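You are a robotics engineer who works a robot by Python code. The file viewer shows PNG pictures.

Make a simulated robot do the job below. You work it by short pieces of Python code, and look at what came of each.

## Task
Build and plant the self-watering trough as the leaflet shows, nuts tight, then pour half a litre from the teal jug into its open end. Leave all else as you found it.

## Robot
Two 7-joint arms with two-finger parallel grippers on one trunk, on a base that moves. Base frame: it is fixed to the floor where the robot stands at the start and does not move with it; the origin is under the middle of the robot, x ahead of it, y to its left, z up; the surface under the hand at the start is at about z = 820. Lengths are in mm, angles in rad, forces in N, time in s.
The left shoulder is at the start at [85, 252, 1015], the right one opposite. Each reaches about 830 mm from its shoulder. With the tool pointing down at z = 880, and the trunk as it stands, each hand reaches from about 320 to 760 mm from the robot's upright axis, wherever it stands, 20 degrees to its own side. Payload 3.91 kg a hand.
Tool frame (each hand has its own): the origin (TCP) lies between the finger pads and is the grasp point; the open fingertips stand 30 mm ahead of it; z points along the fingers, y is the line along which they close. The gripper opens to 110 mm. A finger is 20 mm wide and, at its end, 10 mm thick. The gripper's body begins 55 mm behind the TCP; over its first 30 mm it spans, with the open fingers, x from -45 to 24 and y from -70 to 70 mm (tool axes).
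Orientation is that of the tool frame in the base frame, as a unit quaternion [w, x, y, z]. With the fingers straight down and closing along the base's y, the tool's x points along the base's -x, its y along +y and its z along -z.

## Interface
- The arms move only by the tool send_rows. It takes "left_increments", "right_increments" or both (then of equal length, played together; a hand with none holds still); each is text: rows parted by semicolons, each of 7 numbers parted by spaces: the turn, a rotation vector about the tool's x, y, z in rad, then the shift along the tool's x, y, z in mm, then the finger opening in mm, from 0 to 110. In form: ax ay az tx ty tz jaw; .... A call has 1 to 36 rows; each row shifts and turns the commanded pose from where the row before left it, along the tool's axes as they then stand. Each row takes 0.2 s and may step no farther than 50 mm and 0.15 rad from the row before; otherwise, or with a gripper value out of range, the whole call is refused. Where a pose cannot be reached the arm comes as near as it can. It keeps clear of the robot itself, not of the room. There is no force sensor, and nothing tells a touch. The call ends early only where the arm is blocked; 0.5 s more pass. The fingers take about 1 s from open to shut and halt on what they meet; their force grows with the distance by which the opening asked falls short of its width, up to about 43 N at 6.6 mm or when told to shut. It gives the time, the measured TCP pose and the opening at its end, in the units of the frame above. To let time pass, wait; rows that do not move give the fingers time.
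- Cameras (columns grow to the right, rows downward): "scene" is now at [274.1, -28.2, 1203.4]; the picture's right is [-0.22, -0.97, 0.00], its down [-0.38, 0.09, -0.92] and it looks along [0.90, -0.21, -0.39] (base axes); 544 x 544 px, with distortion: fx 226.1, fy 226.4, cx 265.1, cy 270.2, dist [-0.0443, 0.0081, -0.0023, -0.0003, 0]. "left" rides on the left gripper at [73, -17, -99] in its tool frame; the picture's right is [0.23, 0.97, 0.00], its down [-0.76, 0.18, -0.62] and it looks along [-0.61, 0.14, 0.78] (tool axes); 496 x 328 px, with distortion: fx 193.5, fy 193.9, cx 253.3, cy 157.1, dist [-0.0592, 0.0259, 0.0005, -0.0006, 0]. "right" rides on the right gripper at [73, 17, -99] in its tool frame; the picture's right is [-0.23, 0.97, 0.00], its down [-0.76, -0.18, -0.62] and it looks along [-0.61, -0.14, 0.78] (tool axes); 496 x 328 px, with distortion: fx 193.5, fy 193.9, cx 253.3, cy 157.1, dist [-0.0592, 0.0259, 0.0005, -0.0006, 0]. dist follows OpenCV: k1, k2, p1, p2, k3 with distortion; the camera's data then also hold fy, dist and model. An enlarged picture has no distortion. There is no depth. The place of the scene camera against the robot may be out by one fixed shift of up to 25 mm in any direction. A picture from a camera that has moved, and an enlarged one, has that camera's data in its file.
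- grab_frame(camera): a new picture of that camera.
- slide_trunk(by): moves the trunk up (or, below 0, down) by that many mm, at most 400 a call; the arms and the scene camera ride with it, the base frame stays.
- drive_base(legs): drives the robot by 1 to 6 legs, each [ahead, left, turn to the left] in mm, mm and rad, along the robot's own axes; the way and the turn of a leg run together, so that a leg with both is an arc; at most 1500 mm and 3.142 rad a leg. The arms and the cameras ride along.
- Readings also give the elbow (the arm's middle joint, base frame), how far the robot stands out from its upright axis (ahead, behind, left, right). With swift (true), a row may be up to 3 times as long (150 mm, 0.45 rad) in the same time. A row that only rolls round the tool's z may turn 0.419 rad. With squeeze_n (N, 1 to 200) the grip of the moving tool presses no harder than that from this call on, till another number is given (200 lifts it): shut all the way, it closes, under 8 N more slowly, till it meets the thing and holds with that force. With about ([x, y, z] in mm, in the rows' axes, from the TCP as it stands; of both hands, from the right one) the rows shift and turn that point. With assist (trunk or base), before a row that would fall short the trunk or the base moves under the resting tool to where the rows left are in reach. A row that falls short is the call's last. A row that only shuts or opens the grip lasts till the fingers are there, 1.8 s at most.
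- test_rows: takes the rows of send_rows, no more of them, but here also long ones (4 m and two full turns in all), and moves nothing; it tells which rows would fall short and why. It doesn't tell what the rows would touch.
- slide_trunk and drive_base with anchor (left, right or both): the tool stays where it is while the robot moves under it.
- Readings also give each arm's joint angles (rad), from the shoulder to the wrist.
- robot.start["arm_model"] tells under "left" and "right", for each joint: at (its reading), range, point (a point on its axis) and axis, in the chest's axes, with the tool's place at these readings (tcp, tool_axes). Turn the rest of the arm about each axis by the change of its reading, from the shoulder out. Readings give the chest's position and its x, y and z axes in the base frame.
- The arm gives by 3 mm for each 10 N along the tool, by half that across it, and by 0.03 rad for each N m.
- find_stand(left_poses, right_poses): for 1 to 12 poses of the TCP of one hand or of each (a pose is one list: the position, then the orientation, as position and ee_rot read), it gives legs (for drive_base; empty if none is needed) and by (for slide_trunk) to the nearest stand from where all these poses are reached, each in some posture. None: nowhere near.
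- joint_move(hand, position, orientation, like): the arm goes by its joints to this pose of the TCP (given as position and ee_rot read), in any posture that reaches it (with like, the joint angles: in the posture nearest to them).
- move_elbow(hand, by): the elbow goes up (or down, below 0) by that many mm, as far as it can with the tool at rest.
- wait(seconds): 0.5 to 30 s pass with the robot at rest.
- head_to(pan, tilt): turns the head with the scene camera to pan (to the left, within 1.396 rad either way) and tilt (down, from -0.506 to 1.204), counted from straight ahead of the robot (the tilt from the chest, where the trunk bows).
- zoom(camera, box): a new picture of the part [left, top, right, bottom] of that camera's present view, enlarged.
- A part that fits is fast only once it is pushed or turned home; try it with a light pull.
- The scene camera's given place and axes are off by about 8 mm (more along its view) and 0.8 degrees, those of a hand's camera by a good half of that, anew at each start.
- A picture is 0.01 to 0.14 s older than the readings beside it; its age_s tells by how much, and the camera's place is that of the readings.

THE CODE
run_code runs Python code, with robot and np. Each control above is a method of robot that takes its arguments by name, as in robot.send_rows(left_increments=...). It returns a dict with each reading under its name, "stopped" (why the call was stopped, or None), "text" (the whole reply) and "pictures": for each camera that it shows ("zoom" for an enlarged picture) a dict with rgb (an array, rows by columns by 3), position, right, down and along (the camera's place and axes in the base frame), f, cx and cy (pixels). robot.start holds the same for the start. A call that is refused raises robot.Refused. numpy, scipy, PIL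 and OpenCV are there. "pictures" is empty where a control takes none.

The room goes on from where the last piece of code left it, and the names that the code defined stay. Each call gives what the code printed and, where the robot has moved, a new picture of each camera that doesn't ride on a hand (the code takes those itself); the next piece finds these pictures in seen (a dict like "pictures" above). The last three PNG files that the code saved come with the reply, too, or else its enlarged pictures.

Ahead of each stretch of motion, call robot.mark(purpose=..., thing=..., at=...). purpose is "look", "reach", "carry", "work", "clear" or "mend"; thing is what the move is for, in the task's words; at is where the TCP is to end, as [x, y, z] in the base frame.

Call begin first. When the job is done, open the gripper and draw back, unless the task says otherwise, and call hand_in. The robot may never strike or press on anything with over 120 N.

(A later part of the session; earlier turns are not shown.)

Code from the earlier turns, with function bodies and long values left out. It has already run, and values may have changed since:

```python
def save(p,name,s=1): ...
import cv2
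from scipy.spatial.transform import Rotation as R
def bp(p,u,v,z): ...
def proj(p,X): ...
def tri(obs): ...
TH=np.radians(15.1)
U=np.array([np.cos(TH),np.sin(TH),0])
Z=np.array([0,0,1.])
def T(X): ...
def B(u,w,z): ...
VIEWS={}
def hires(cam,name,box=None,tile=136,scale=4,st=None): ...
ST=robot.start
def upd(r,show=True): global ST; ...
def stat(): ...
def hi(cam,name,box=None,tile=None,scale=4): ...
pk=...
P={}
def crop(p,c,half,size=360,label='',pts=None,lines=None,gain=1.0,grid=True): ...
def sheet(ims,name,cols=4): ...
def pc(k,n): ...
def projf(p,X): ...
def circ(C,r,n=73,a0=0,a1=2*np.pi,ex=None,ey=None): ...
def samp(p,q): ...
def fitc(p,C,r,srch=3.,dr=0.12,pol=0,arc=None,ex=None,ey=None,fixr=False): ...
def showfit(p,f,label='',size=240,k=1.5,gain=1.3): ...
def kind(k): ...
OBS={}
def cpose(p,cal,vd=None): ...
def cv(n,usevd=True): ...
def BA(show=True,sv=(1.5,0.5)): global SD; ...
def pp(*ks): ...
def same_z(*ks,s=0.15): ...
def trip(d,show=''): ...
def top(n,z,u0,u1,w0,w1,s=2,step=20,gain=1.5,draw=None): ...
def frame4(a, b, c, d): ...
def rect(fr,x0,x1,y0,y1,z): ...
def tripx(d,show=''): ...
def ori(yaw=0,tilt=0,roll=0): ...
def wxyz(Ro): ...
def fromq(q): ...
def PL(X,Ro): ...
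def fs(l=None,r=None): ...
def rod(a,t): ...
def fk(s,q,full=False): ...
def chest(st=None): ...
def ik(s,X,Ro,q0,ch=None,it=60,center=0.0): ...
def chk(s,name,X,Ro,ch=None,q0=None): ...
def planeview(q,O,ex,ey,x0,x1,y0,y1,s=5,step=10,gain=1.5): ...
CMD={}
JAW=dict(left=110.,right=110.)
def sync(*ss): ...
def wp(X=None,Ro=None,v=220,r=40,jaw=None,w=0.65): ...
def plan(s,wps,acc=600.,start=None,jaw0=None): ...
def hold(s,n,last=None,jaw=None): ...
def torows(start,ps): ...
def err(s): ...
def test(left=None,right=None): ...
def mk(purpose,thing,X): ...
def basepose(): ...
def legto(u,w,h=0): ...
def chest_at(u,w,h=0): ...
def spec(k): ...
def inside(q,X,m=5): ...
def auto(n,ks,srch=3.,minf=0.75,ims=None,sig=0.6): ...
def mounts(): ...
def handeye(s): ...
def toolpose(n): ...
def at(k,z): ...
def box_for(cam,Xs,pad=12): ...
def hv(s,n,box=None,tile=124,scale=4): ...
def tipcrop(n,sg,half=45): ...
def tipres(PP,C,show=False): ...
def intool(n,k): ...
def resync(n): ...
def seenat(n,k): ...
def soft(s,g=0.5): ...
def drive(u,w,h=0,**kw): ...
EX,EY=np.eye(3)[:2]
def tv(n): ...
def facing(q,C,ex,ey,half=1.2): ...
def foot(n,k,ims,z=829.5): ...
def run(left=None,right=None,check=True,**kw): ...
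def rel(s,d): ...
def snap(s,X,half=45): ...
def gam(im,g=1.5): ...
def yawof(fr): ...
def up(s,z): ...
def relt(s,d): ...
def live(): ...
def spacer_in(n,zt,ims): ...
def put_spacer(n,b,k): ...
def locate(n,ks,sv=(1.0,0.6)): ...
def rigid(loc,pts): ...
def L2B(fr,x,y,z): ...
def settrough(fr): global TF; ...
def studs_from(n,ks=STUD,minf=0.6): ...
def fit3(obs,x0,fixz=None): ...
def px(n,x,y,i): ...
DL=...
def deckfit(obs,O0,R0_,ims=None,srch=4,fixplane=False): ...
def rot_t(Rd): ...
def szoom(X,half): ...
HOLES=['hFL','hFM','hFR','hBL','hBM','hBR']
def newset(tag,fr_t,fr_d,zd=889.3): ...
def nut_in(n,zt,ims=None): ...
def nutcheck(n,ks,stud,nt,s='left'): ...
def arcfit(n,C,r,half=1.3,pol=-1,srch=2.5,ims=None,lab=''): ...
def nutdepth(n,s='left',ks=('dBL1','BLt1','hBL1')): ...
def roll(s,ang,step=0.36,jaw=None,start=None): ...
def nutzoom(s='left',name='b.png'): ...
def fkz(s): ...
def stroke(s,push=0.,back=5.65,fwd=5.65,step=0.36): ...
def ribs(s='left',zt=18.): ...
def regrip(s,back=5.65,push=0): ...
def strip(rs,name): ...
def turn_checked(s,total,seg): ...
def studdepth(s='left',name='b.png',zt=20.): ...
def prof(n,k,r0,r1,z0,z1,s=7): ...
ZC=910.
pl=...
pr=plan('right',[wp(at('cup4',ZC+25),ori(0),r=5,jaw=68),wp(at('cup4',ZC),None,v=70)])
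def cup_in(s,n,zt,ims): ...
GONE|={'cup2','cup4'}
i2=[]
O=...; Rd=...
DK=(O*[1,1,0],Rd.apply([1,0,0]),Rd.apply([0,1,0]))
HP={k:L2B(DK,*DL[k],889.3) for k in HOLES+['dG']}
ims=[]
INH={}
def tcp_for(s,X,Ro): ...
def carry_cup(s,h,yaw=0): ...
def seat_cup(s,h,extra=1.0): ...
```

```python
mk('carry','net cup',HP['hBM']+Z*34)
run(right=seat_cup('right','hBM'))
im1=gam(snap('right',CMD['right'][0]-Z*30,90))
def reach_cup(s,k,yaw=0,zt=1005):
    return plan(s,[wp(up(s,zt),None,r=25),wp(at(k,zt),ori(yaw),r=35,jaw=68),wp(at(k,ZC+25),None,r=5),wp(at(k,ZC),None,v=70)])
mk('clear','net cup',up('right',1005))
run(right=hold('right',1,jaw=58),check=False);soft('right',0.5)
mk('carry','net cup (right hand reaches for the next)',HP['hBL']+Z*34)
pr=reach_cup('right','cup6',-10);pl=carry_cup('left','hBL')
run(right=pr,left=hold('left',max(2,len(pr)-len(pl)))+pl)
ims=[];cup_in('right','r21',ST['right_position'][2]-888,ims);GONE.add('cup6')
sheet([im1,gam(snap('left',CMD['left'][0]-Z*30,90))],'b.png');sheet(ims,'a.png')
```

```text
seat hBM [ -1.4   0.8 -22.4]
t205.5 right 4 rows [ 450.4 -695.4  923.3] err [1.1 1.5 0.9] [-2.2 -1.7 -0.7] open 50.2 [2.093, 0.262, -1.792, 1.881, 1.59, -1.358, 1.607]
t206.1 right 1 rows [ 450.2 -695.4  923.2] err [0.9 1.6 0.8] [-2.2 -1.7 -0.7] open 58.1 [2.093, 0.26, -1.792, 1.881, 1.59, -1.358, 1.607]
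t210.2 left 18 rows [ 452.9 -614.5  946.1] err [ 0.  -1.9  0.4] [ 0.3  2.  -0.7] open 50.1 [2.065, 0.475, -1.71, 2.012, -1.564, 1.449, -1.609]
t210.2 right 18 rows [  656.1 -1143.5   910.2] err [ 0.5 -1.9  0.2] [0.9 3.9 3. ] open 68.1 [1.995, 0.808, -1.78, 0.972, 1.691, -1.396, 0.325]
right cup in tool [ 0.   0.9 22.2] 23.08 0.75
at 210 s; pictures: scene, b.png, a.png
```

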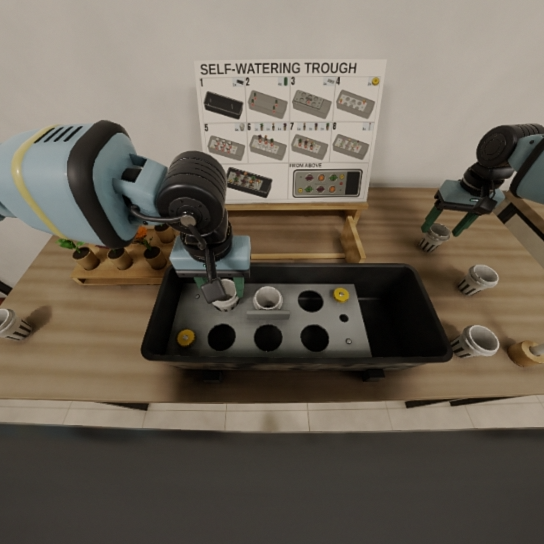

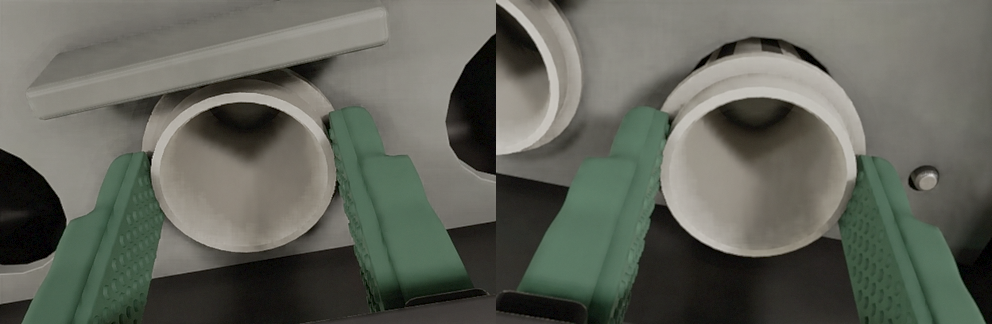

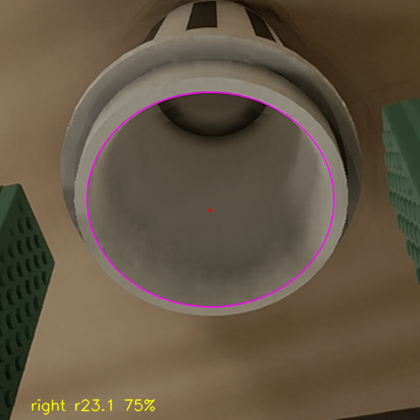

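```python
def swap(sp,h,sg,nxt,h2,yaw=0,tag='x',reach=None):
    """sp seats in h and reaches for nxt; sg grips and carries to h2"""
    mk('carry','net cup',HP[h]+Z*34)
    pl=seat_cup(sp,h);run(**{sp:pl,sg:hold(sg,len(pl)+1,jaw=0)},squeeze_n=12)
    ims=[];INH[sg]=cup_in(sg,sg[0]+tag,ST[sg+'_position'][2]-888,ims);im1=gam(snap(sp,CMD[sp][0]-Z*30,90))
    assert 48<ST[sg+'_opening']<53
    mk('clear','net cup',up(sp,1005))
    run(**{sp:hold(sp,1,jaw=58)},check=False);soft(sp,0.5);soft(sg,0.5)
    mk('carry','net cup (other hand reaches for the next part)',HP[h2]+Z*34)
    pr=reach() if reach else reach_cup(sp,nxt,yaw);pl=carry_cup(sg,h2)
    run(**{sp:pr,sg:hold(sg,max(2,len(pr)-len(pl)))+pl})
    if not reach: cup_in(sp,sp[0]+tag+'b',ST[sp+'_position'][2]-888,ims);GONE.add(nxt)
    sheet([im1,gam(snap(sg,CMD[sg][0]-Z*30,90))],'b.png');sheet(ims,'a.png')
swap('left','hBL','right','cup1','hBR',15,'22')
```

```text
seat hBL [  0.    1.9 -22.4]
t211.7 left 5 rows [ 452.3 -611.5  923. ] err [-0.5 -0.8  0.7] [-2.   0.3  1.3] open 50.1 [2.025, 0.48, -1.738, 2.007, -1.618, 1.419, -1.613]
t211.7 right 5 rows [  656.1 -1143.9   909.9] err [ 0.5 -2.3 -0.1] [2.8 3.5 3. ] open 50.4 [1.993, 0.808, -1.778, 0.972, 1.691, -1.396, 0.325]
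right cup in tool [ 0.1  0.3 21.9] 23.09 0.65
t212.4 left 1 rows [ 454.3 -610.1  923.5] err [1.5 0.6 1.2] [-2.   0.3  1.3] open 58.1 [2.025, 0.482, -1.738, 2.009, -1.618, 1.417, -1.613]
t216.6 left 19 rows [ 401.2 -150.1  912.2] err [1.1 0.3 2.2] [ 6.  -2.  -3.4] open 68.2 [2.016, 1.67, -1.735, 1.927, -1.632, 1.422, -2.623]
t216.6 right 19 rows [ 451.3 -784.   947. ] err [-0.6 -1.   1.6] [ 0.3  2.  -2.9] open 48.9 [2.161, 0.531, -1.791, 2.058, 1.623, -1.386, 1.51]
left cup in tool [ 0.7  0.2 24.2] 23.05 0.68
at 217 s; pictures: scene, b.png, a.png
```

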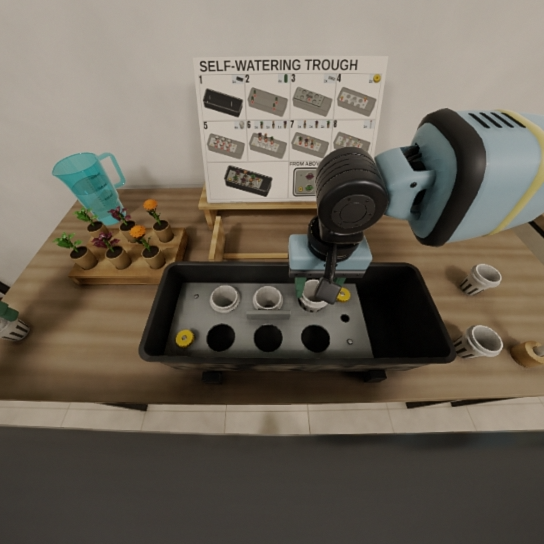

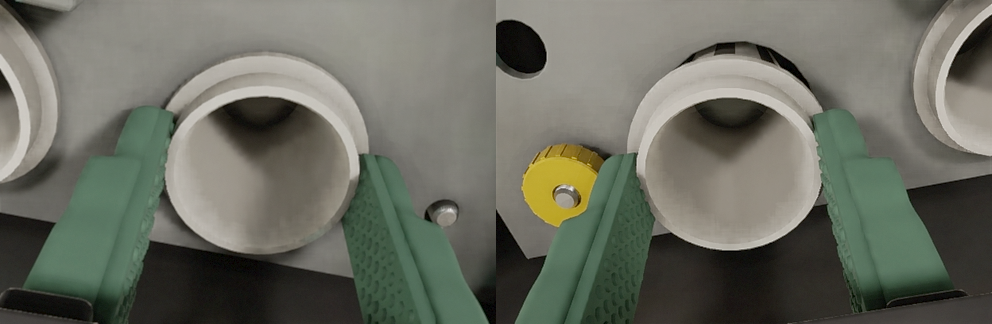

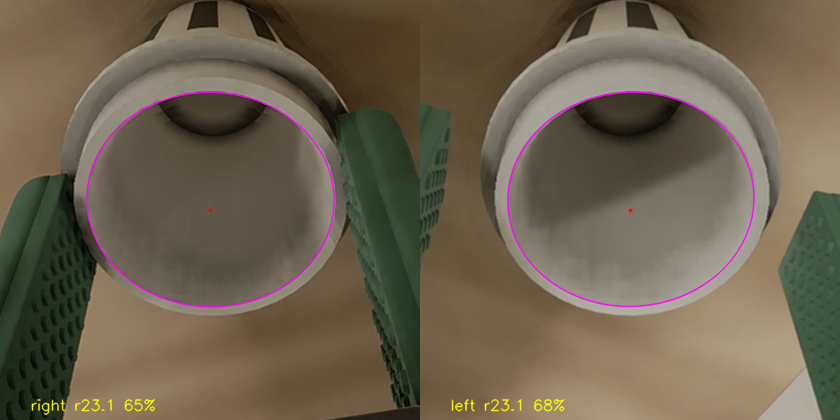

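```python
ims=[];print(INH['right']);c=cup_in('right','r23',21.9,ims);sheet(ims+[cv2.resize(gam(szoom(HP['hBR']+Z*25,30)),(420,420))],'a.png')
```

```text
[ 0.1  0.3 21.9]
right cup in tool [ 0.1 -0.2 21.9] 23.15 0.67
at 217 s; pictures: a.png
```

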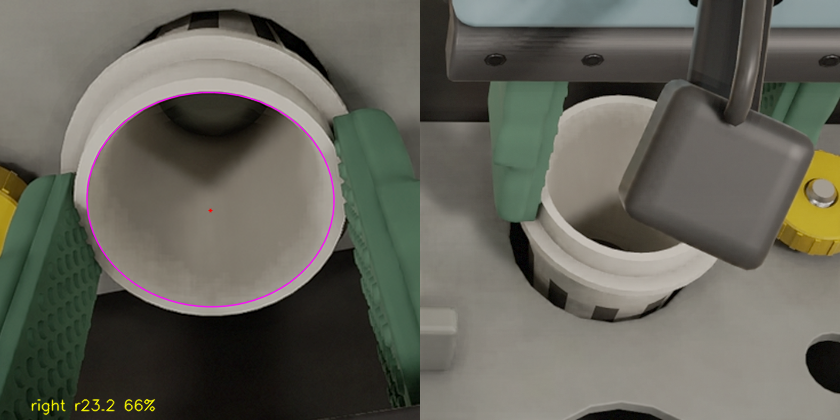

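```python
INH['right']=c
def swap(sp,h,sg,nxt,h2,yaw=0,tag='x',reach=None):
    mk('carry','net cup',HP[h]+Z*34)
    pl=seat_cup(sp,h);dz=ZC-ST[sg+'_position'][2];pg=[(rel(sg,Z*dz),CMD[sg][1],JAW[sg])] if abs(dz)>1 else hold(sg,1)
    run(**{sp:pl,sg:pg+hold(sg,len(pl)+1,pg[-1],jaw=0)},squeeze_n=12)
    ims=[];INH[sg]=cup_in(sg,sg[0]+tag,ST[sg+'_position'][2]-888,ims);im1=gam(snap(sp,CMD[sp][0]-Z*30,90))
    assert 48<ST[sg+'_opening']<53
    mk('clear','net cup',up(sp,1005))
    run(**{sp:hold(sp,1,jaw=58)},check=False);soft(sp,0.5);soft(sg,0.5)
    mk('carry','net cup (other hand reaches for the next part)',HP[h2]+Z*34)
    pr=reach() if reach else reach_cup(sp,nxt,yaw);pl=carry_cup(sg,h2)
    run(**{sp:pr,sg:hold(sg,max(2,len(pr)-len(pl)))+pl})
    if not reach: cup_in(sp,sp[0]+tag+'b',ST[sp+'_position'][2]-888,ims);GONE.add(nxt)
    sheet([im1,gam(snap(sg,CMD[sg][0]-Z*30,90))],'b.png');sheet(ims,'a.png')
swap('right','hBR','left','cup5','hFL',-10,'24')
```

```text
seat hBR [  0.7   1.5 -23.6]
t218.3 left 6 rows [ 400.5 -150.5  908.8] err [ 0.4 -0.2  1. ] [ 4.  -2.  -3.4] open 50.8 [2.011, 1.672, -1.737, 1.929, -1.635, 1.414, -2.621]
t218.3 right 6 rows [ 453.3 -781.1  923.2] err [0.6 0.4 2.4] [ 2.5  3.7 -2.9] open 48.9 [2.114, 0.517, -1.817, 2.04, 1.567, -1.358, 1.515]
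left cup in tool [ 0.6 -0.7 20.8] 22.8 0.62
t218.8 right 1 rows [ 452.5 -780.9  921.8] err [-0.2  0.6  1. ] [ 2.5  3.7 -2.9] open 57.9 [2.114, 0.517, -1.819, 2.04, 1.564, -1.356, 1.515]
t223.3 left 20 rows [ 378.3 -610.4  942.5] err [ 1.1  1.3 -1.8] [ 2.2  1.7 -2.9] open 50.5 [2.1, 0.48, -1.754, 2.26, -1.587, 1.41, -1.37]
t223.3 right 20 rows [  517.  -1186.    909.4] err [-0.9 -0.4 -0.6] [ 2.  -0.4 -1. ] open 67.8 [2.08, 1.29, -1.845, 1.614, 1.585, -1.374, 0.496]
right cup in tool [ 0.2 -0.3 21.4] 22.81 0.72
at 223 s; pictures: scene, b.png, a.png
```

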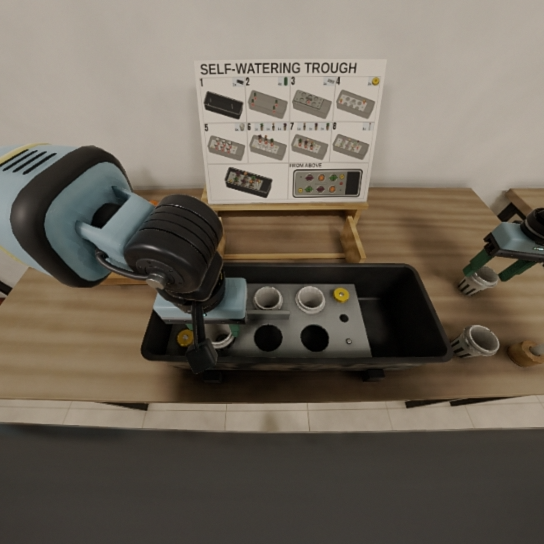

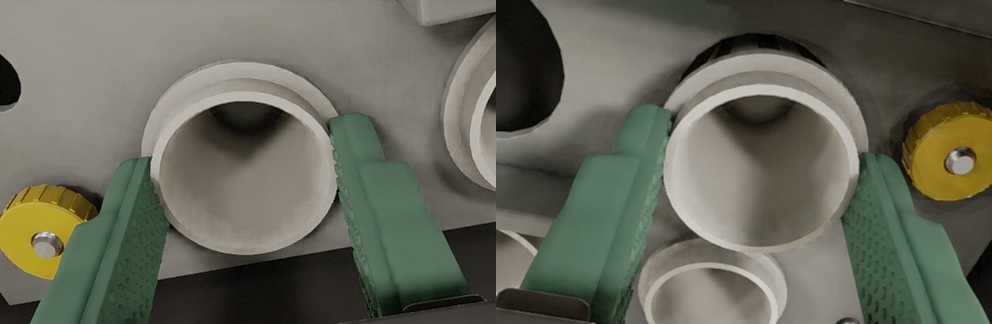

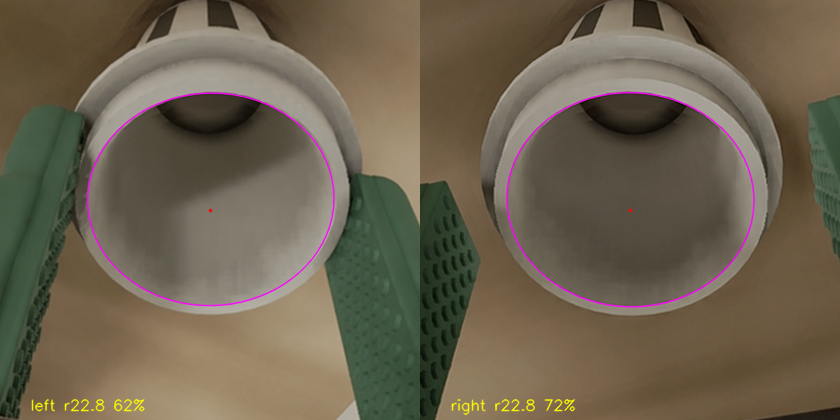

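```python
_cup_in=cup_in
def cup_in(s,n,zt,ims):
    hv(s,n,[190,75,335,190] if s=='left' else [175,75,320,190],tile=146,scale=3.4);q=tv(n)
    f=fitc(q,[0,0,zt],23,srch=5,dr=.02,pol=-1,ex=EX,ey=EY);ims.append(showfit(q,f,s,420,k=1.7))
    C=q['position']+(f['C']-q['position'])*(1+0.7*(23.05/f['r']-1));print(s,'cup in tool',C,round(f['r'],2),round(f['frac'],2));return C
INH['left']=np.array([0,-0.5,21.8])
swap('left','hFL','right',None,'hFM',tag='25',reach=lambda:plan('left',[wp(up('left',1035),None,r=45),wp(at('potFL',1035),ori(40),jaw=70)]))
hv('left','l25b',[0,0,496,200]);save(VIEWS['l25b'],'c.png',.7)
```

```text
seat hFL [ -1.6  -1.5 -19.2]
t224.8 left 6 rows [ 376.2 -614.2  923.3] err [ 0.6 -0.9 -0.8] [ 2.2  1.7 -2.9] open 50.5 [2.063, 0.471, -1.785, 2.257, -1.644, 1.393, -1.36]
t224.8 right 6 rows [  517.  -1185.9   909.4] err [-0.9 -0.3 -0.6] [ 2.  -0.4 -1. ] open 49.8 [2.08, 1.29, -1.843, 1.614, 1.585, -1.374, 0.496]
right cup in tool [-0.4 -0.1 22.3] 22.8 0.67
t225.4 left 1 rows [ 376.1 -614.2  923.4] err [ 0.5 -0.9 -0.7] [ 2.2  1.7 -2.9] open 58.4 [2.063, 0.471, -1.785, 2.257, -1.644, 1.393, -1.36]
t230.1 left 21 rows [ 562.6 -260.5 1036.4] err [-1.6  1.3  1.4] [-2.8  3.5 -4. ] open 70.2 [2.25, 1.1, -1.703, 1.555, -1.456, 1.662, -1.991]
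t230.1 right 21 rows [ 374.8 -696.8  944.8] err [-1.   0.5 -1. ] [-0.   0.  -0.7] open 49.6 [2.199, 0.239, -1.81, 2.121, 1.634, -1.311, 1.852]
at 230 s; pictures: scene, b.png, a.png, c.png
```

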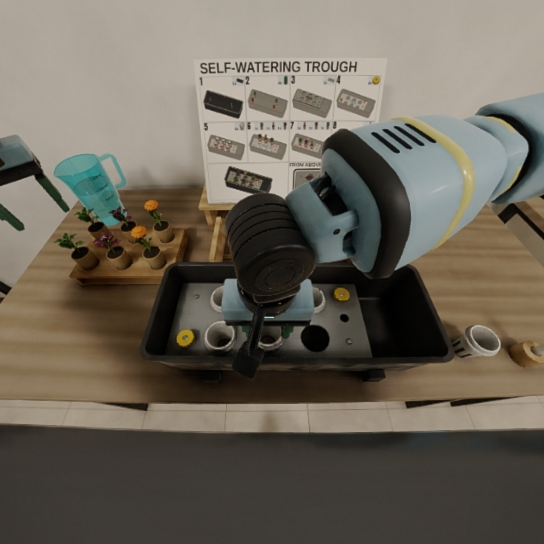

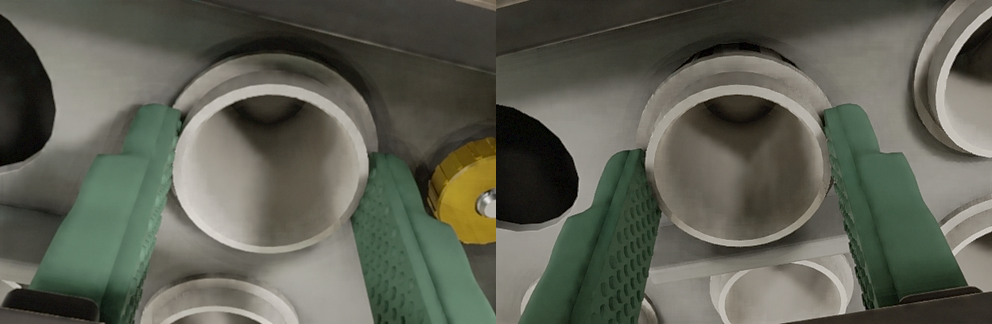

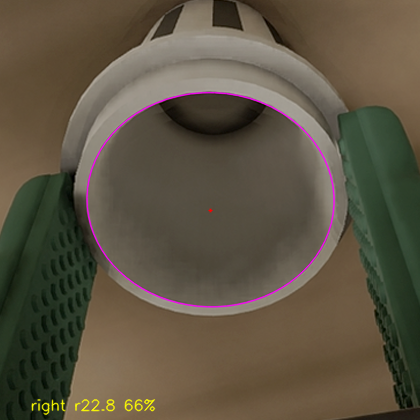

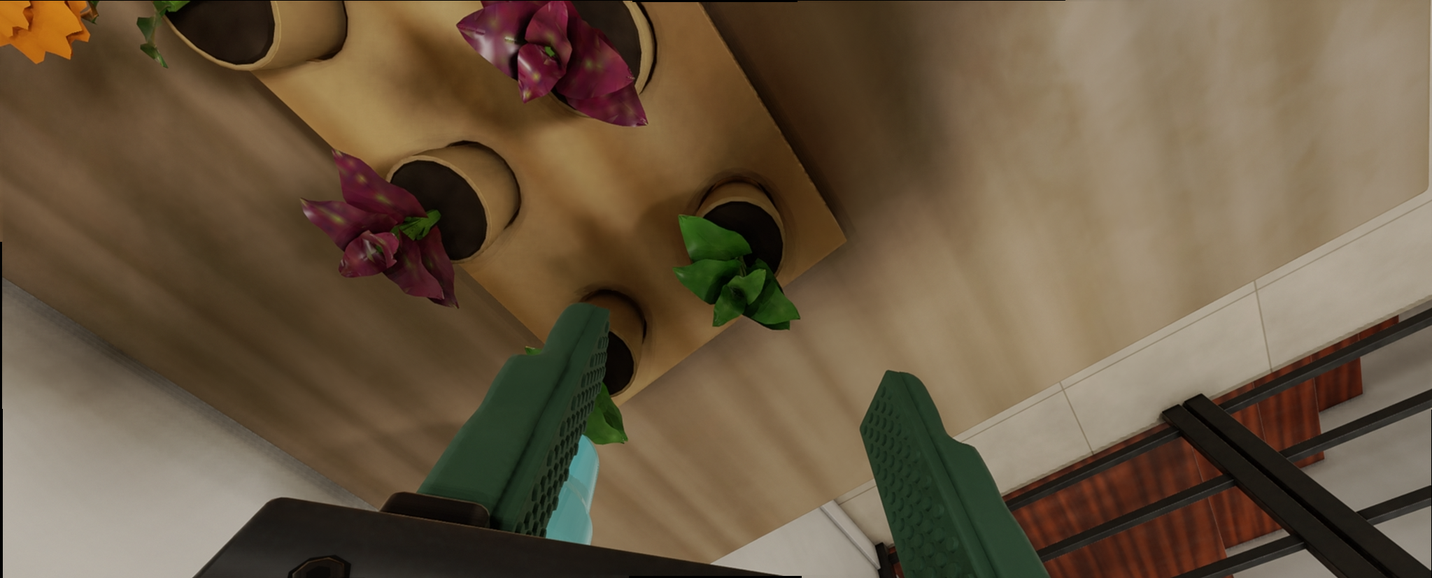

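```python
i2=[];auto('l25b',['potFL','potBM','potFR'],minf=0.35,ims=i2);pp('potFL','potFM','potFR','potBL','potBM','potBR')
mk('carry','net cup',HP['hFM']+Z*34)
run(right=seat_cup('right','hFM'));im1=gam(snap('right',CMD['right'][0]-Z*30,90))
mk('clear','net cup',up('right',1005))
run(right=hold('right',1,jaw=58),check=False);soft('right',0.5);soft('left',0.5)
ZP=902.5+20
mk('reach','net cup and green plant',at('cup3',ZC))
pr=reach_cup('right','cup3',0);pl=plan('left',[wp(at('potFL',1010),ori(90),r=5,jaw=58),wp(at('potFL',ZP+25),None,r=5,v=120),wp(at('potFL',ZP),None,v=60)])
run(right=pr,left=pl)
ims=[];cup_in('right','r26',ST['right_position'][2]-888,ims);GONE.add('cup3')
hv('left','l26',[100,0,400,200]);save(VIEWS['l26'],'c.png',.8);sheet(ims,'a.png');sheet([im1],'b.png')
```

```text
potFL [ 564.1 -261.8  902. ] [0.4 0.3 0.7]
potFM [ 565.3 -346.8  902. ] [0.4 0.4 0.7]
potFR [ 566.3 -431.7  902. ] [0.3 0.3 0.7]
potBL [ 650.2 -260.6  902.1] [0.4 0.4 0.7]
potBM [ 651.3 -345.6  902. ] [0.5 0.4 0.7]
potBR [ 652.3 -430.5  902. ] [0.4 0.4 0.7]
  seat hFM [  1.   -0.5 -21. ]
t231.2 right 4 rows [ 376.7 -697.9  921.8] err [-0.2 -0.1 -2. ] [-0.   0.  -0.7] open 49.6 [2.157, 0.236, -1.848, 2.11, 1.576, -1.288, 1.852]
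t231.8 right 1 rows [ 376.8 -698.   921.7] err [-0.1 -0.1 -2.1] [-0.   0.  -0.7] open 57.6 [2.157, 0.236, -1.848, 2.11, 1.576, -1.288, 1.854]
t235.5 left 16 rows [ 563.6 -261.1  921.5] err [-0.5  0.7 -1. ] [-1.2  1.6  0.2] open 58.1 [2.059, 1.105, -1.77, 1.573, -1.546, 1.417, -1.107]
t235.5 right 16 rows [  371.5 -1098.3   910.4] err [ 0.  -0.1  0.4] [ 2.  -0.3 -0.7] open 67.6 [2.1, 1.602, -1.857, 2.302, 1.438, -1.426, 0.71]
right cup in tool [ 0.5  0.4 22.8] 22.94 0.74
at 235 s; pictures: scene, c.png, a.png, b.png
```

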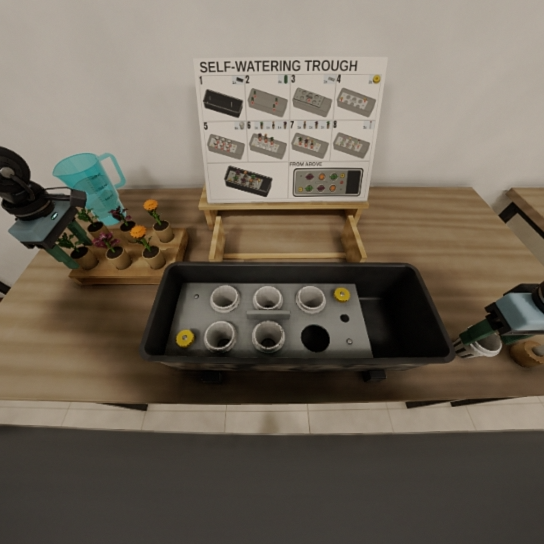

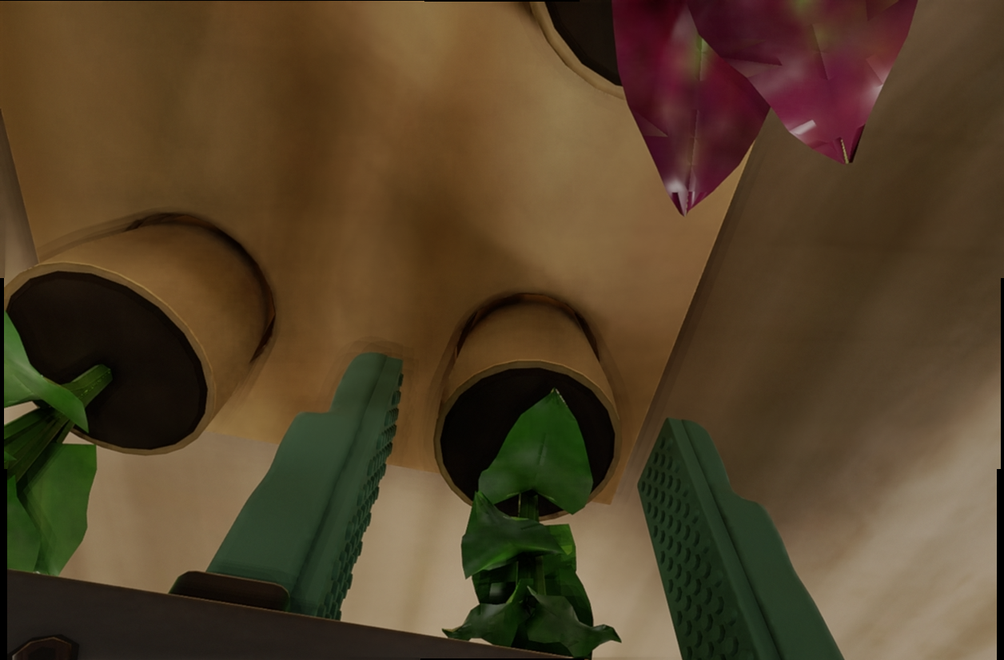

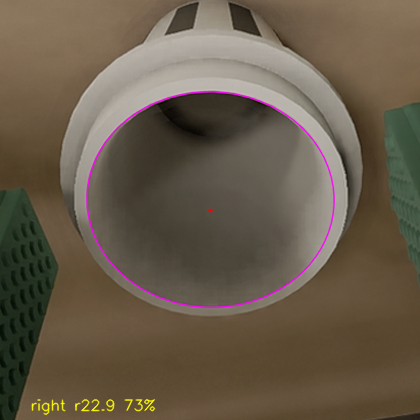

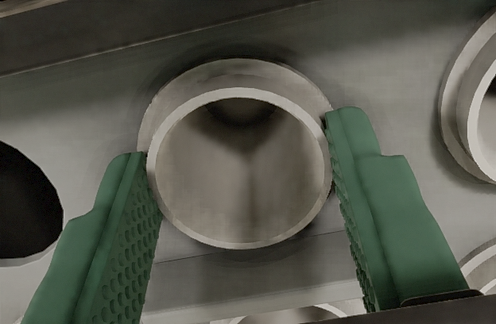

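```python
run(left=hold('left',1,jaw=0),right=hold('right',1,jaw=0),squeeze_n=12,check=False)
def pot_in(s,n,zt,ims):
    hv(s,n,[190,75,335,190],tile=146,scale=3.4);q=tv(n)
    f=fitc(q,[0,0,zt],18.7,srch=4,pol=-1,ex=EX,ey=EY,fixr=True);ims.append(showfit(q,f,s,420,k=1.9))
    print(s,'pot in tool',f['C'],round(f['frac'],2));return f['C']
ims=[];INH['right']=cup_in('right','r27',ST['right_position'][2]-888,ims);INH['left']=pot_in('left','l27',ST['left_position'][2]-902,ims);sheet(ims,'a.png')
soft('left');soft('right');GONE.add('potFL')
mk('carry','net cup (left hand lifts the green plant)',HP['hFR']+Z*34)
pl=plan('left',[wp(up('left',965),None,v=90,r=5),wp(up('left',1085),None,r=35),wp(B(500,-330,1085),None)])
run(right=carry_cup('right','hFR'),left=pl)
hi('scene','s14',[0,130,250,380]);q=cv('s14');X,Ro=np.array(ST['left_position']),fromq(ST['left_ee_rot']);c=X+Ro.apply(INH['left']);P['tmp']=c;GONE.add('tmp')
print(T(c));sheet([prof('s14','tmp',-45,45,c[2]-110,c[2]+30,6)],'b.png')
```

```text
t237.0 left 1 rows [ 563.7 -261.   921.5] err [-0.5  0.8 -1. ] [-1.2  1.6  0.2] open 39.8 [2.059, 1.105, -1.77, 1.573, -1.546, 1.417, -1.107]
t237.0 right 1 rows [  371.4 -1098.2   910.3] err [-0.1  0.   0.3] [ 2.  -0.3 -0.7] open 49.8 [2.1, 1.602, -1.857, 2.302, 1.438, -1.426, 0.71]
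right cup in tool [-0.  -0.1 22.5] 23.0 0.65
left pot in tool [ 0.7 -0.5 19.5] 0.81
t240.4 left 15 rows [ 499.8 -328.7 1083.8] err [-0.2  1.3 -1.2] [-0.6  0.8  0.1] open 40.0 [2.311, 1.141, -1.607, 1.871, -1.372, 1.766, -0.822]
t240.4 right 15 rows [ 376.4 -782.   946. ] err [ 0.5  0.4 -0. ] [ 2.  -0.3 -0.7] open 49.5 [2.124, 0.534, -1.777, 2.297, 1.557, -1.393, 1.752]
[ 500.3 -329.3 1064.3]
at 240 s; pictures: scene, a.png, b.png
```

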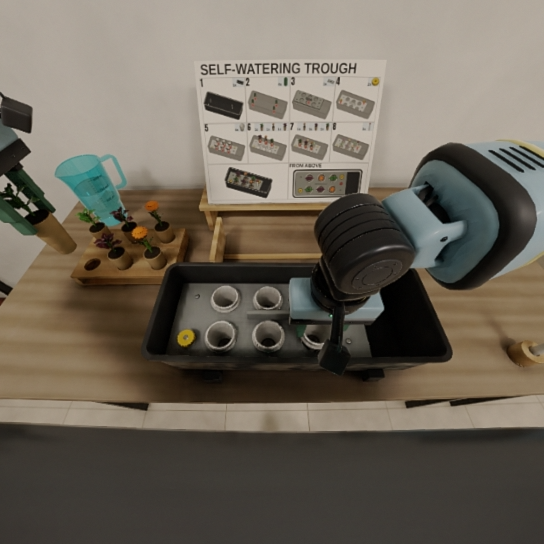

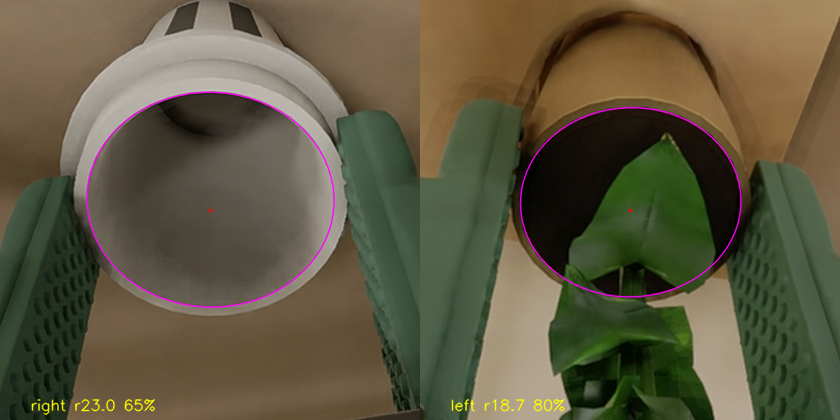

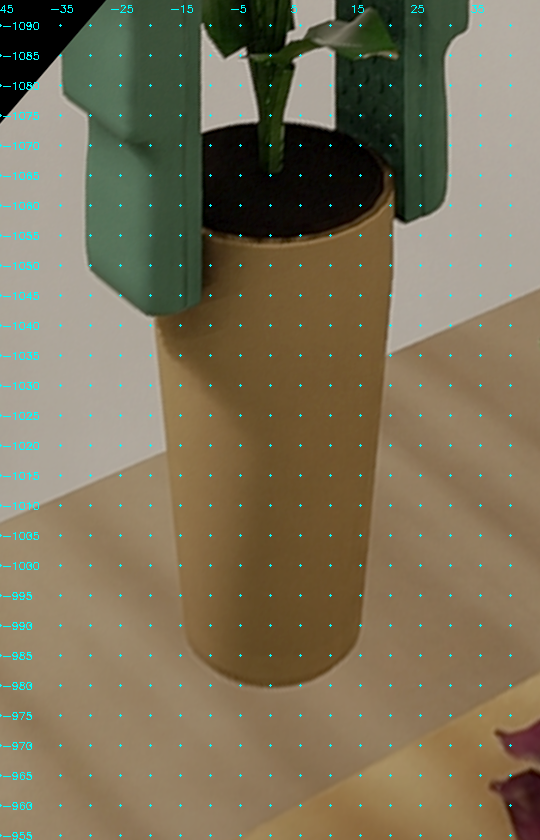

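```python
mk('carry','net cup',HP['hFR']+Z*34)
run(right=seat_cup('right','hFR'));im1=gam(snap('right',CMD['right'][0]-Z*30,90))
mk('clear','net cup',up('right',1005))
run(right=hold('right',1,jaw=58),check=False);soft('right',0.5);soft('left',0.5)
P['gauge']=trip(pk['gauge'],'gauge')
def carry_pot(h,lift=True):
    Ro=ori(90);top_=tcp_for('left',HP[h]*[1,1,0]+Z*910,Ro);a=top_.copy();a[2]=1085
    w=[wp(up('left',965),None,v=100,r=5),wp(up('left',1085),None,r=35)] if lift else []
    return plan('left',w+[wp(a,Ro,r=22),wp(top_+Z*40,None,v=150)])
mk('carry','green plant (right hand reaches for the gauge)',HP['hBR']*[1,1,0]+Z*932)
pr=plan('right',[wp(up('right',1040),None,r=40),wp(at('gauge',1040),ori(0),jaw=40)]);pl=carry_pot('hBR',False)
run(right=pr,left=hold('left',4)+pl)
hi('scene','s15',[130,250,400,380]);CUPS={}
def cups_seen(n,ks,ims):
    q=cv(n)
    for k in ks:
        f=fitc(q,HP[k]+Z*12.2,23,srch=3,dr=.02,pol=-1)
        if f['frac']>0.6: CUPS[k]=f['C'];print(k,T(f['C']-HP[k])[:2],round(f['r'],2));ims.append(showfit(q,f,k))
ims=[];cups_seen('s15',HOLES,ims);sheet(ims,'a.png',6)
sheet([im1,gam(snap('left',CMD['left'][0]-Z*40,90))],'b.png');save(VIEWS['s15'],'c.png')
```

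```text
seat hFR [ -0.5  -0.4 -22. ]
t241.5 right 4 rows [ 375.8 -782.9  923.1] err [ 0.5 -0.2  0.1] [ 2.  -0.3 -0.7] open 49.5 [2.079, 0.534, -1.813, 2.293, 1.485, -1.372, 1.759]
t242.1 right 1 rows [ 375.8 -783.   923. ] err [ 0.5 -0.2 -0. ] [ 2.  -0.3 -0.7] open 57.5 [2.079, 0.534, -1.813, 2.293, 1.485, -1.372, 1.759]
gauge [  355.7 -1219.    970.7] [1.9 0.6 1.3]
t247.1 left 20 rows [ 453.9 -780.5  970.2] err [2.5 1.6 0.7] [-1.2  1.6  0.3] open 40.0 [2.161, -0.028, -1.719, 1.59, -1.417, 1.417, 0.024]
t247.1 right 20 rows [  353.7 -1218.3  1041.7] err [-1.9  0.7  1.7] [-5.  -7.4  3.3] open 44.2 [2.276, 1.785, -1.548, 2.059, 1.651, -1.845, 0.281]
hFL [-0.7  0.1] 22.84
hFM [ 1.  -0.5] 22.83
hFR [-0.6 -0.5] 22.86
hBL [0.  0.5] 22.89
hBM [-0.9  0.8] 22.91
hBR [-0.   1.3] 22.88
at 247 s; pictures: scene, a.png, b.png, c.png
```

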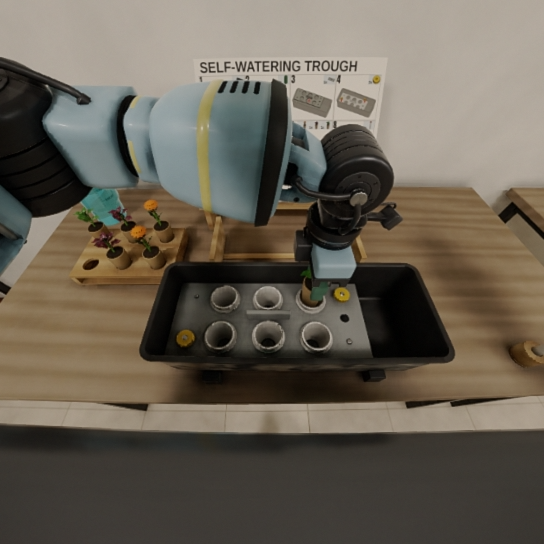

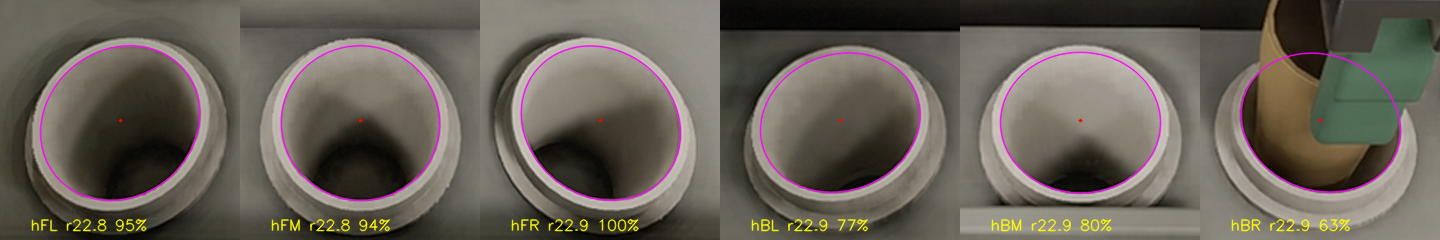

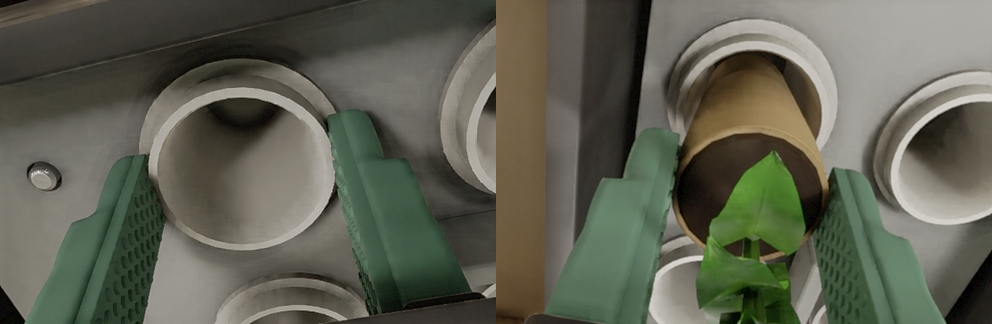

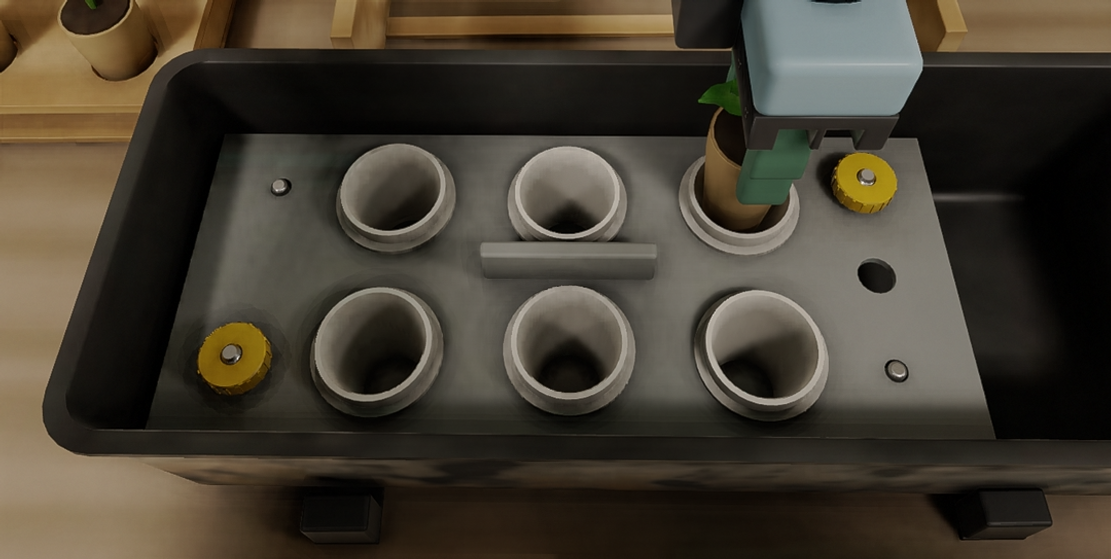

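```python
def seat_pot(h):
    s='left';Ro=fromq(ST['left_ee_rot']);t=tcp_for(s,CUPS[h]*[1,1,0]+Z*909.3,Ro);t[2]=max(t[2],932.3);d=t-np.array(ST['left_position']);print('  seat',h,T(d))
    return plan(s,[wp(rel(s,d*[1,1,0.35]),v=60,r=2),wp(rel(s,d),v=45)])
def reach_pot(k,zp=924.):
    return plan('left',[wp(up('left',1025),None,r=12,v=200),wp(at(k,1025),ori(90),r=12,jaw=56),wp(at(k,zp+22),None,r=5,v=180),wp(at(k,zp),None,v=60)])
mk('carry','green plant',CUPS['hBR']*[1,1,0]+Z*932)
run(left=seat_pot('hBR'));im1=gam(snap('left',CMD['left'][0]-Z*30,90))
mk('clear','green plant',up('left',1025))
run(left=hold('left',1,jaw=48),check=False);im2=gam(snap('left',CMD['left'][0]-Z*30,90))
ims=[];c=pot_in('left','l28',ST['left_position'][2]-910,ims)
sheet([im1,im2],'b.png');sheet(ims,'a.png');print(ST['right_opening'])
```

```text
seat hBR [ -2.5  -0.4 -37.9]
t248.9 left 5 rows [ 450.  -781.9  932. ] err [1.1 0.5 0.4] [1.6 1.2 0.3] open 40.0 [2.103, -0.042, -1.768, 1.587, -1.475, 1.368, 0.04]
t250.1 left 1 rows [ 450.1 -781.8  931.2] err [ 1.2  0.6 -0.4] [0.4 2.8 0.3] open 47.7 [2.101, -0.042, -1.77, 1.587, -1.477, 1.367, 0.04]
left pot in tool [-1.2 -0.9 21.2] 0.33
39.8
at 250 s; pictures: scene, b.png, a.png
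```

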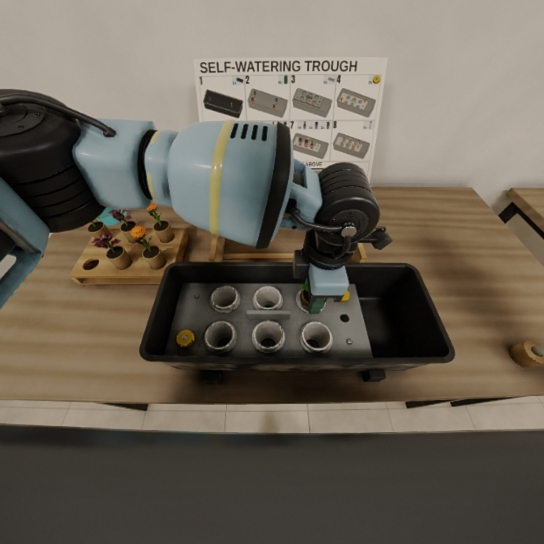

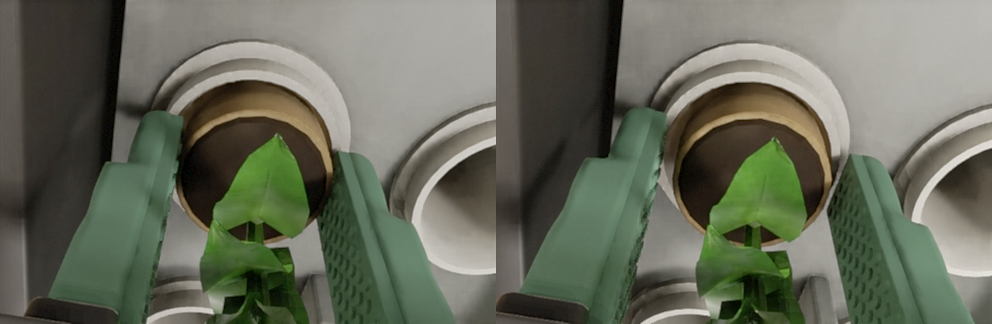

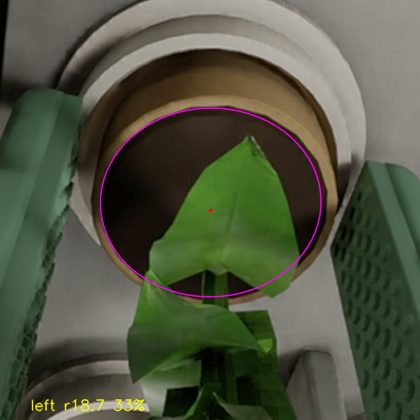

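```python
def pot_free(n,zt,ims):
    q=tv(n);f=fitc(q,[0,0,zt],18.9,srch=4,dr=0.05,pol=-1,ex=EX,ey=EY);ims.append(showfit(q,f,n,420,k=1.9))
    C=q['position']+(f['C']-q['position'])*(18.7/f['r']);print(n,f['r'],f['frac'],C);return C
ims=[];pot_free('l27',19.5,ims);c=pot_free('l28',18,ims);sheet(ims,'a.png');print(T(toolpose('l28')[0]+toolpose('l28')[1].apply(c)))
```

```text
l27 18.73770392200003 0.8333333333333334 [ 0.7 -0.5 19.3]
l28 18.650527733400462 0.8055555555555556 [ 0.5 -0.8 18.3]
[ 450.9 -782.1  913.3]
at 250 s; pictures: a.png
```

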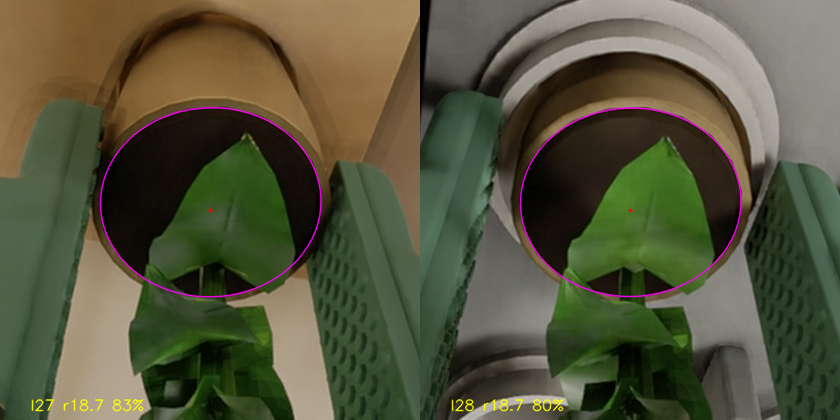

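```python
def seat_pot(h):
    s='left';Ro=fromq(ST['left_ee_rot']);t=tcp_for(s,CUPS[h]*[1,1,0]+Z*912.6,Ro);t[2]=max(t[2],932.3);d=t-np.array(ST['left_position']);print('  seat',h,T(d))
    return plan(s,[wp(rel(s,d*[1,1,0.35]),v=60,r=2),wp(rel(s,d),v=45)])
def reach_pot(k,zp=923.):
    return plan('left',[wp(up('left',1028),None,r=14,v=200),wp(at(k,1028),ori(90),r=14,jaw=56),wp(at(k,zp+22),None,r=5,v=180),wp(at(k,zp),None,v=60)])
def carry_pot(h):
    Ro=ori(90);top_=tcp_for('left',CUPS[h]*[1,1,0]+Z*913,Ro);a=top_.copy();a[2]=1090
    return plan('left',[wp(up('left',960),None,v=110,r=5),wp(up('left',1090),None,r=25),wp(a,Ro,r=22),wp(top_+Z*38,None,v=170)])
NP=[0]
def fetch_plant(k,h,name):
    soft('left',0.6);mk('reach',name,at(k,923));NP[0]+=1;tag='p%d'%NP[0]
    run(left=reach_pot(k));GONE.add(k)
    ims=[];c=pot_in('left','l'+tag,ST['left_position'][2]-902,ims);pl=[]
    if np.hypot(*c[:2])>2.5 or abs(c[2]-21)>2.5: pl=plan('left',[wp(relt('left',[c[0],c[1],c[2]-21]),v=20)])
    run(left=pl+hold('left',1,pl[-1] if pl else None,jaw=0),check=False,squeeze_n=12);assert 37<ST['left_opening']<42
    INH['left']=pot_in('left','l'+tag+'b',ST['left_position'][2]-902,ims);soft('left',0.5)
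    mk('carry',name,CUPS[h]*[1,1,0]+Z*933)
    run(left=carry_pot(h));sheet(ims,'a.png');sheet([gam(snap('left',CMD['left'][0]-Z*40,90))],'b.png')
def set_plant(h,name,jaw=48):
    mk('carry',name,CUPS[h]*[1,1,0]+Z*933)
    run(left=seat_pot(h));im1=gam(snap('left',CMD['left'][0]-Z*30,90))
    mk('clear',name,up('left',1028))
    run(left=hold('left',1,jaw=jaw),check=False);sheet([im1,gam(snap('left',CMD['left'][0]-Z*30,90))],'c.png')
fetch_plant('potFR','hBM','orange plant')
```

```text
t254.0 left 17 rows [ 566.8 -432.   923.6] err [ 0.5 -0.3  0.6] [-1.2  1.6  0.3] open 56.0 [2.077, 0.812, -1.791, 1.709, -1.545, 1.395, -0.681]
left pot in tool [ 0.4 -0.2 21.6] 0.94
t255.5 left 1 rows [ 567.5 -431.7  923.1] err [ 1.2 -0.   0.1] [-1.2  1.6  0.3] open 39.7 [2.077, 0.812, -1.791, 1.709, -1.545, 1.396, -0.681]
left pot in tool [ 0.5 -0.6 21.1] 0.93
t259.1 left 16 rows [ 450.6 -696.7  970.1] err [-0.2 -0.2 -2. ] [ 0.8 -4.4  3. ] open 39.7 [2.204, 0.216, -1.761, 1.85, -1.426, 1.379, 0.035]
at 259 s; pictures: scene, a.png, b.png
```

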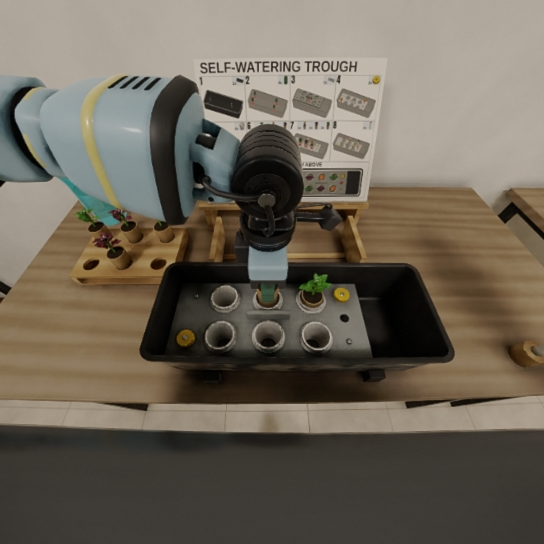

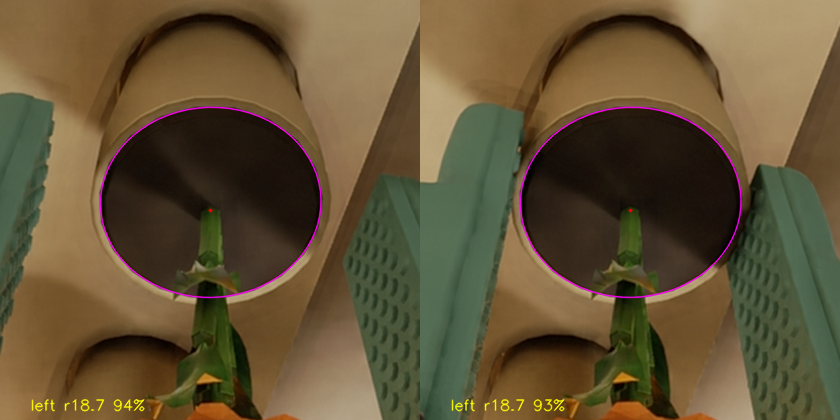

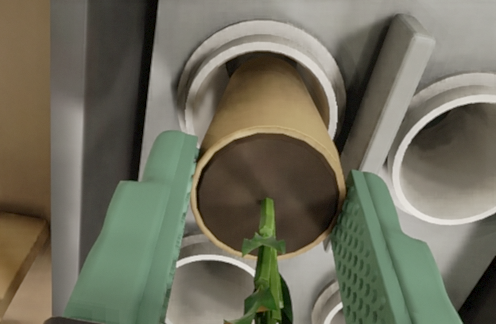

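```python
def set_mid(h,name,sg):
    mk('carry',name,CUPS[h]*[1,1,0]+Z*933);CUPS[h]=CUPS[h]+U*0.6*sg
    run(left=seat_pot(h));im1=gam(snap('left',CMD['left'][0]-Z*30,90))
    mk('clear',name,up('left',1028))
    run(left=hold('left',1,jaw=44)+[(rel('left',U*sg*0.8),CMD['left'][1],44)],check=False);sheet([im1,gam(snap('left',CMD['left'][0]-Z*30,90))],'c.png')
set_mid('hBM','orange plant',1)
```

```text
seat hBM [  0.7   0.2 -36.4]
t260.5 left 5 rows [ 452.5 -696.7  934.2] err [ 1.  -0.5 -1.5] [ 3.6 -4.8  3. ] open 39.7 [2.142, 0.202, -1.808, 1.834, -1.497, 1.335, 0.04]
t261.4 left 2 rows [ 453.4 -699.   935.2] err [ 1.1 -2.8 -0.5] [ 3.6 -4.8  3. ] open 44.1 [2.143, 0.201, -1.808, 1.831, -1.496, 1.337, 0.038]
at 261 s; pictures: scene, c.png
```

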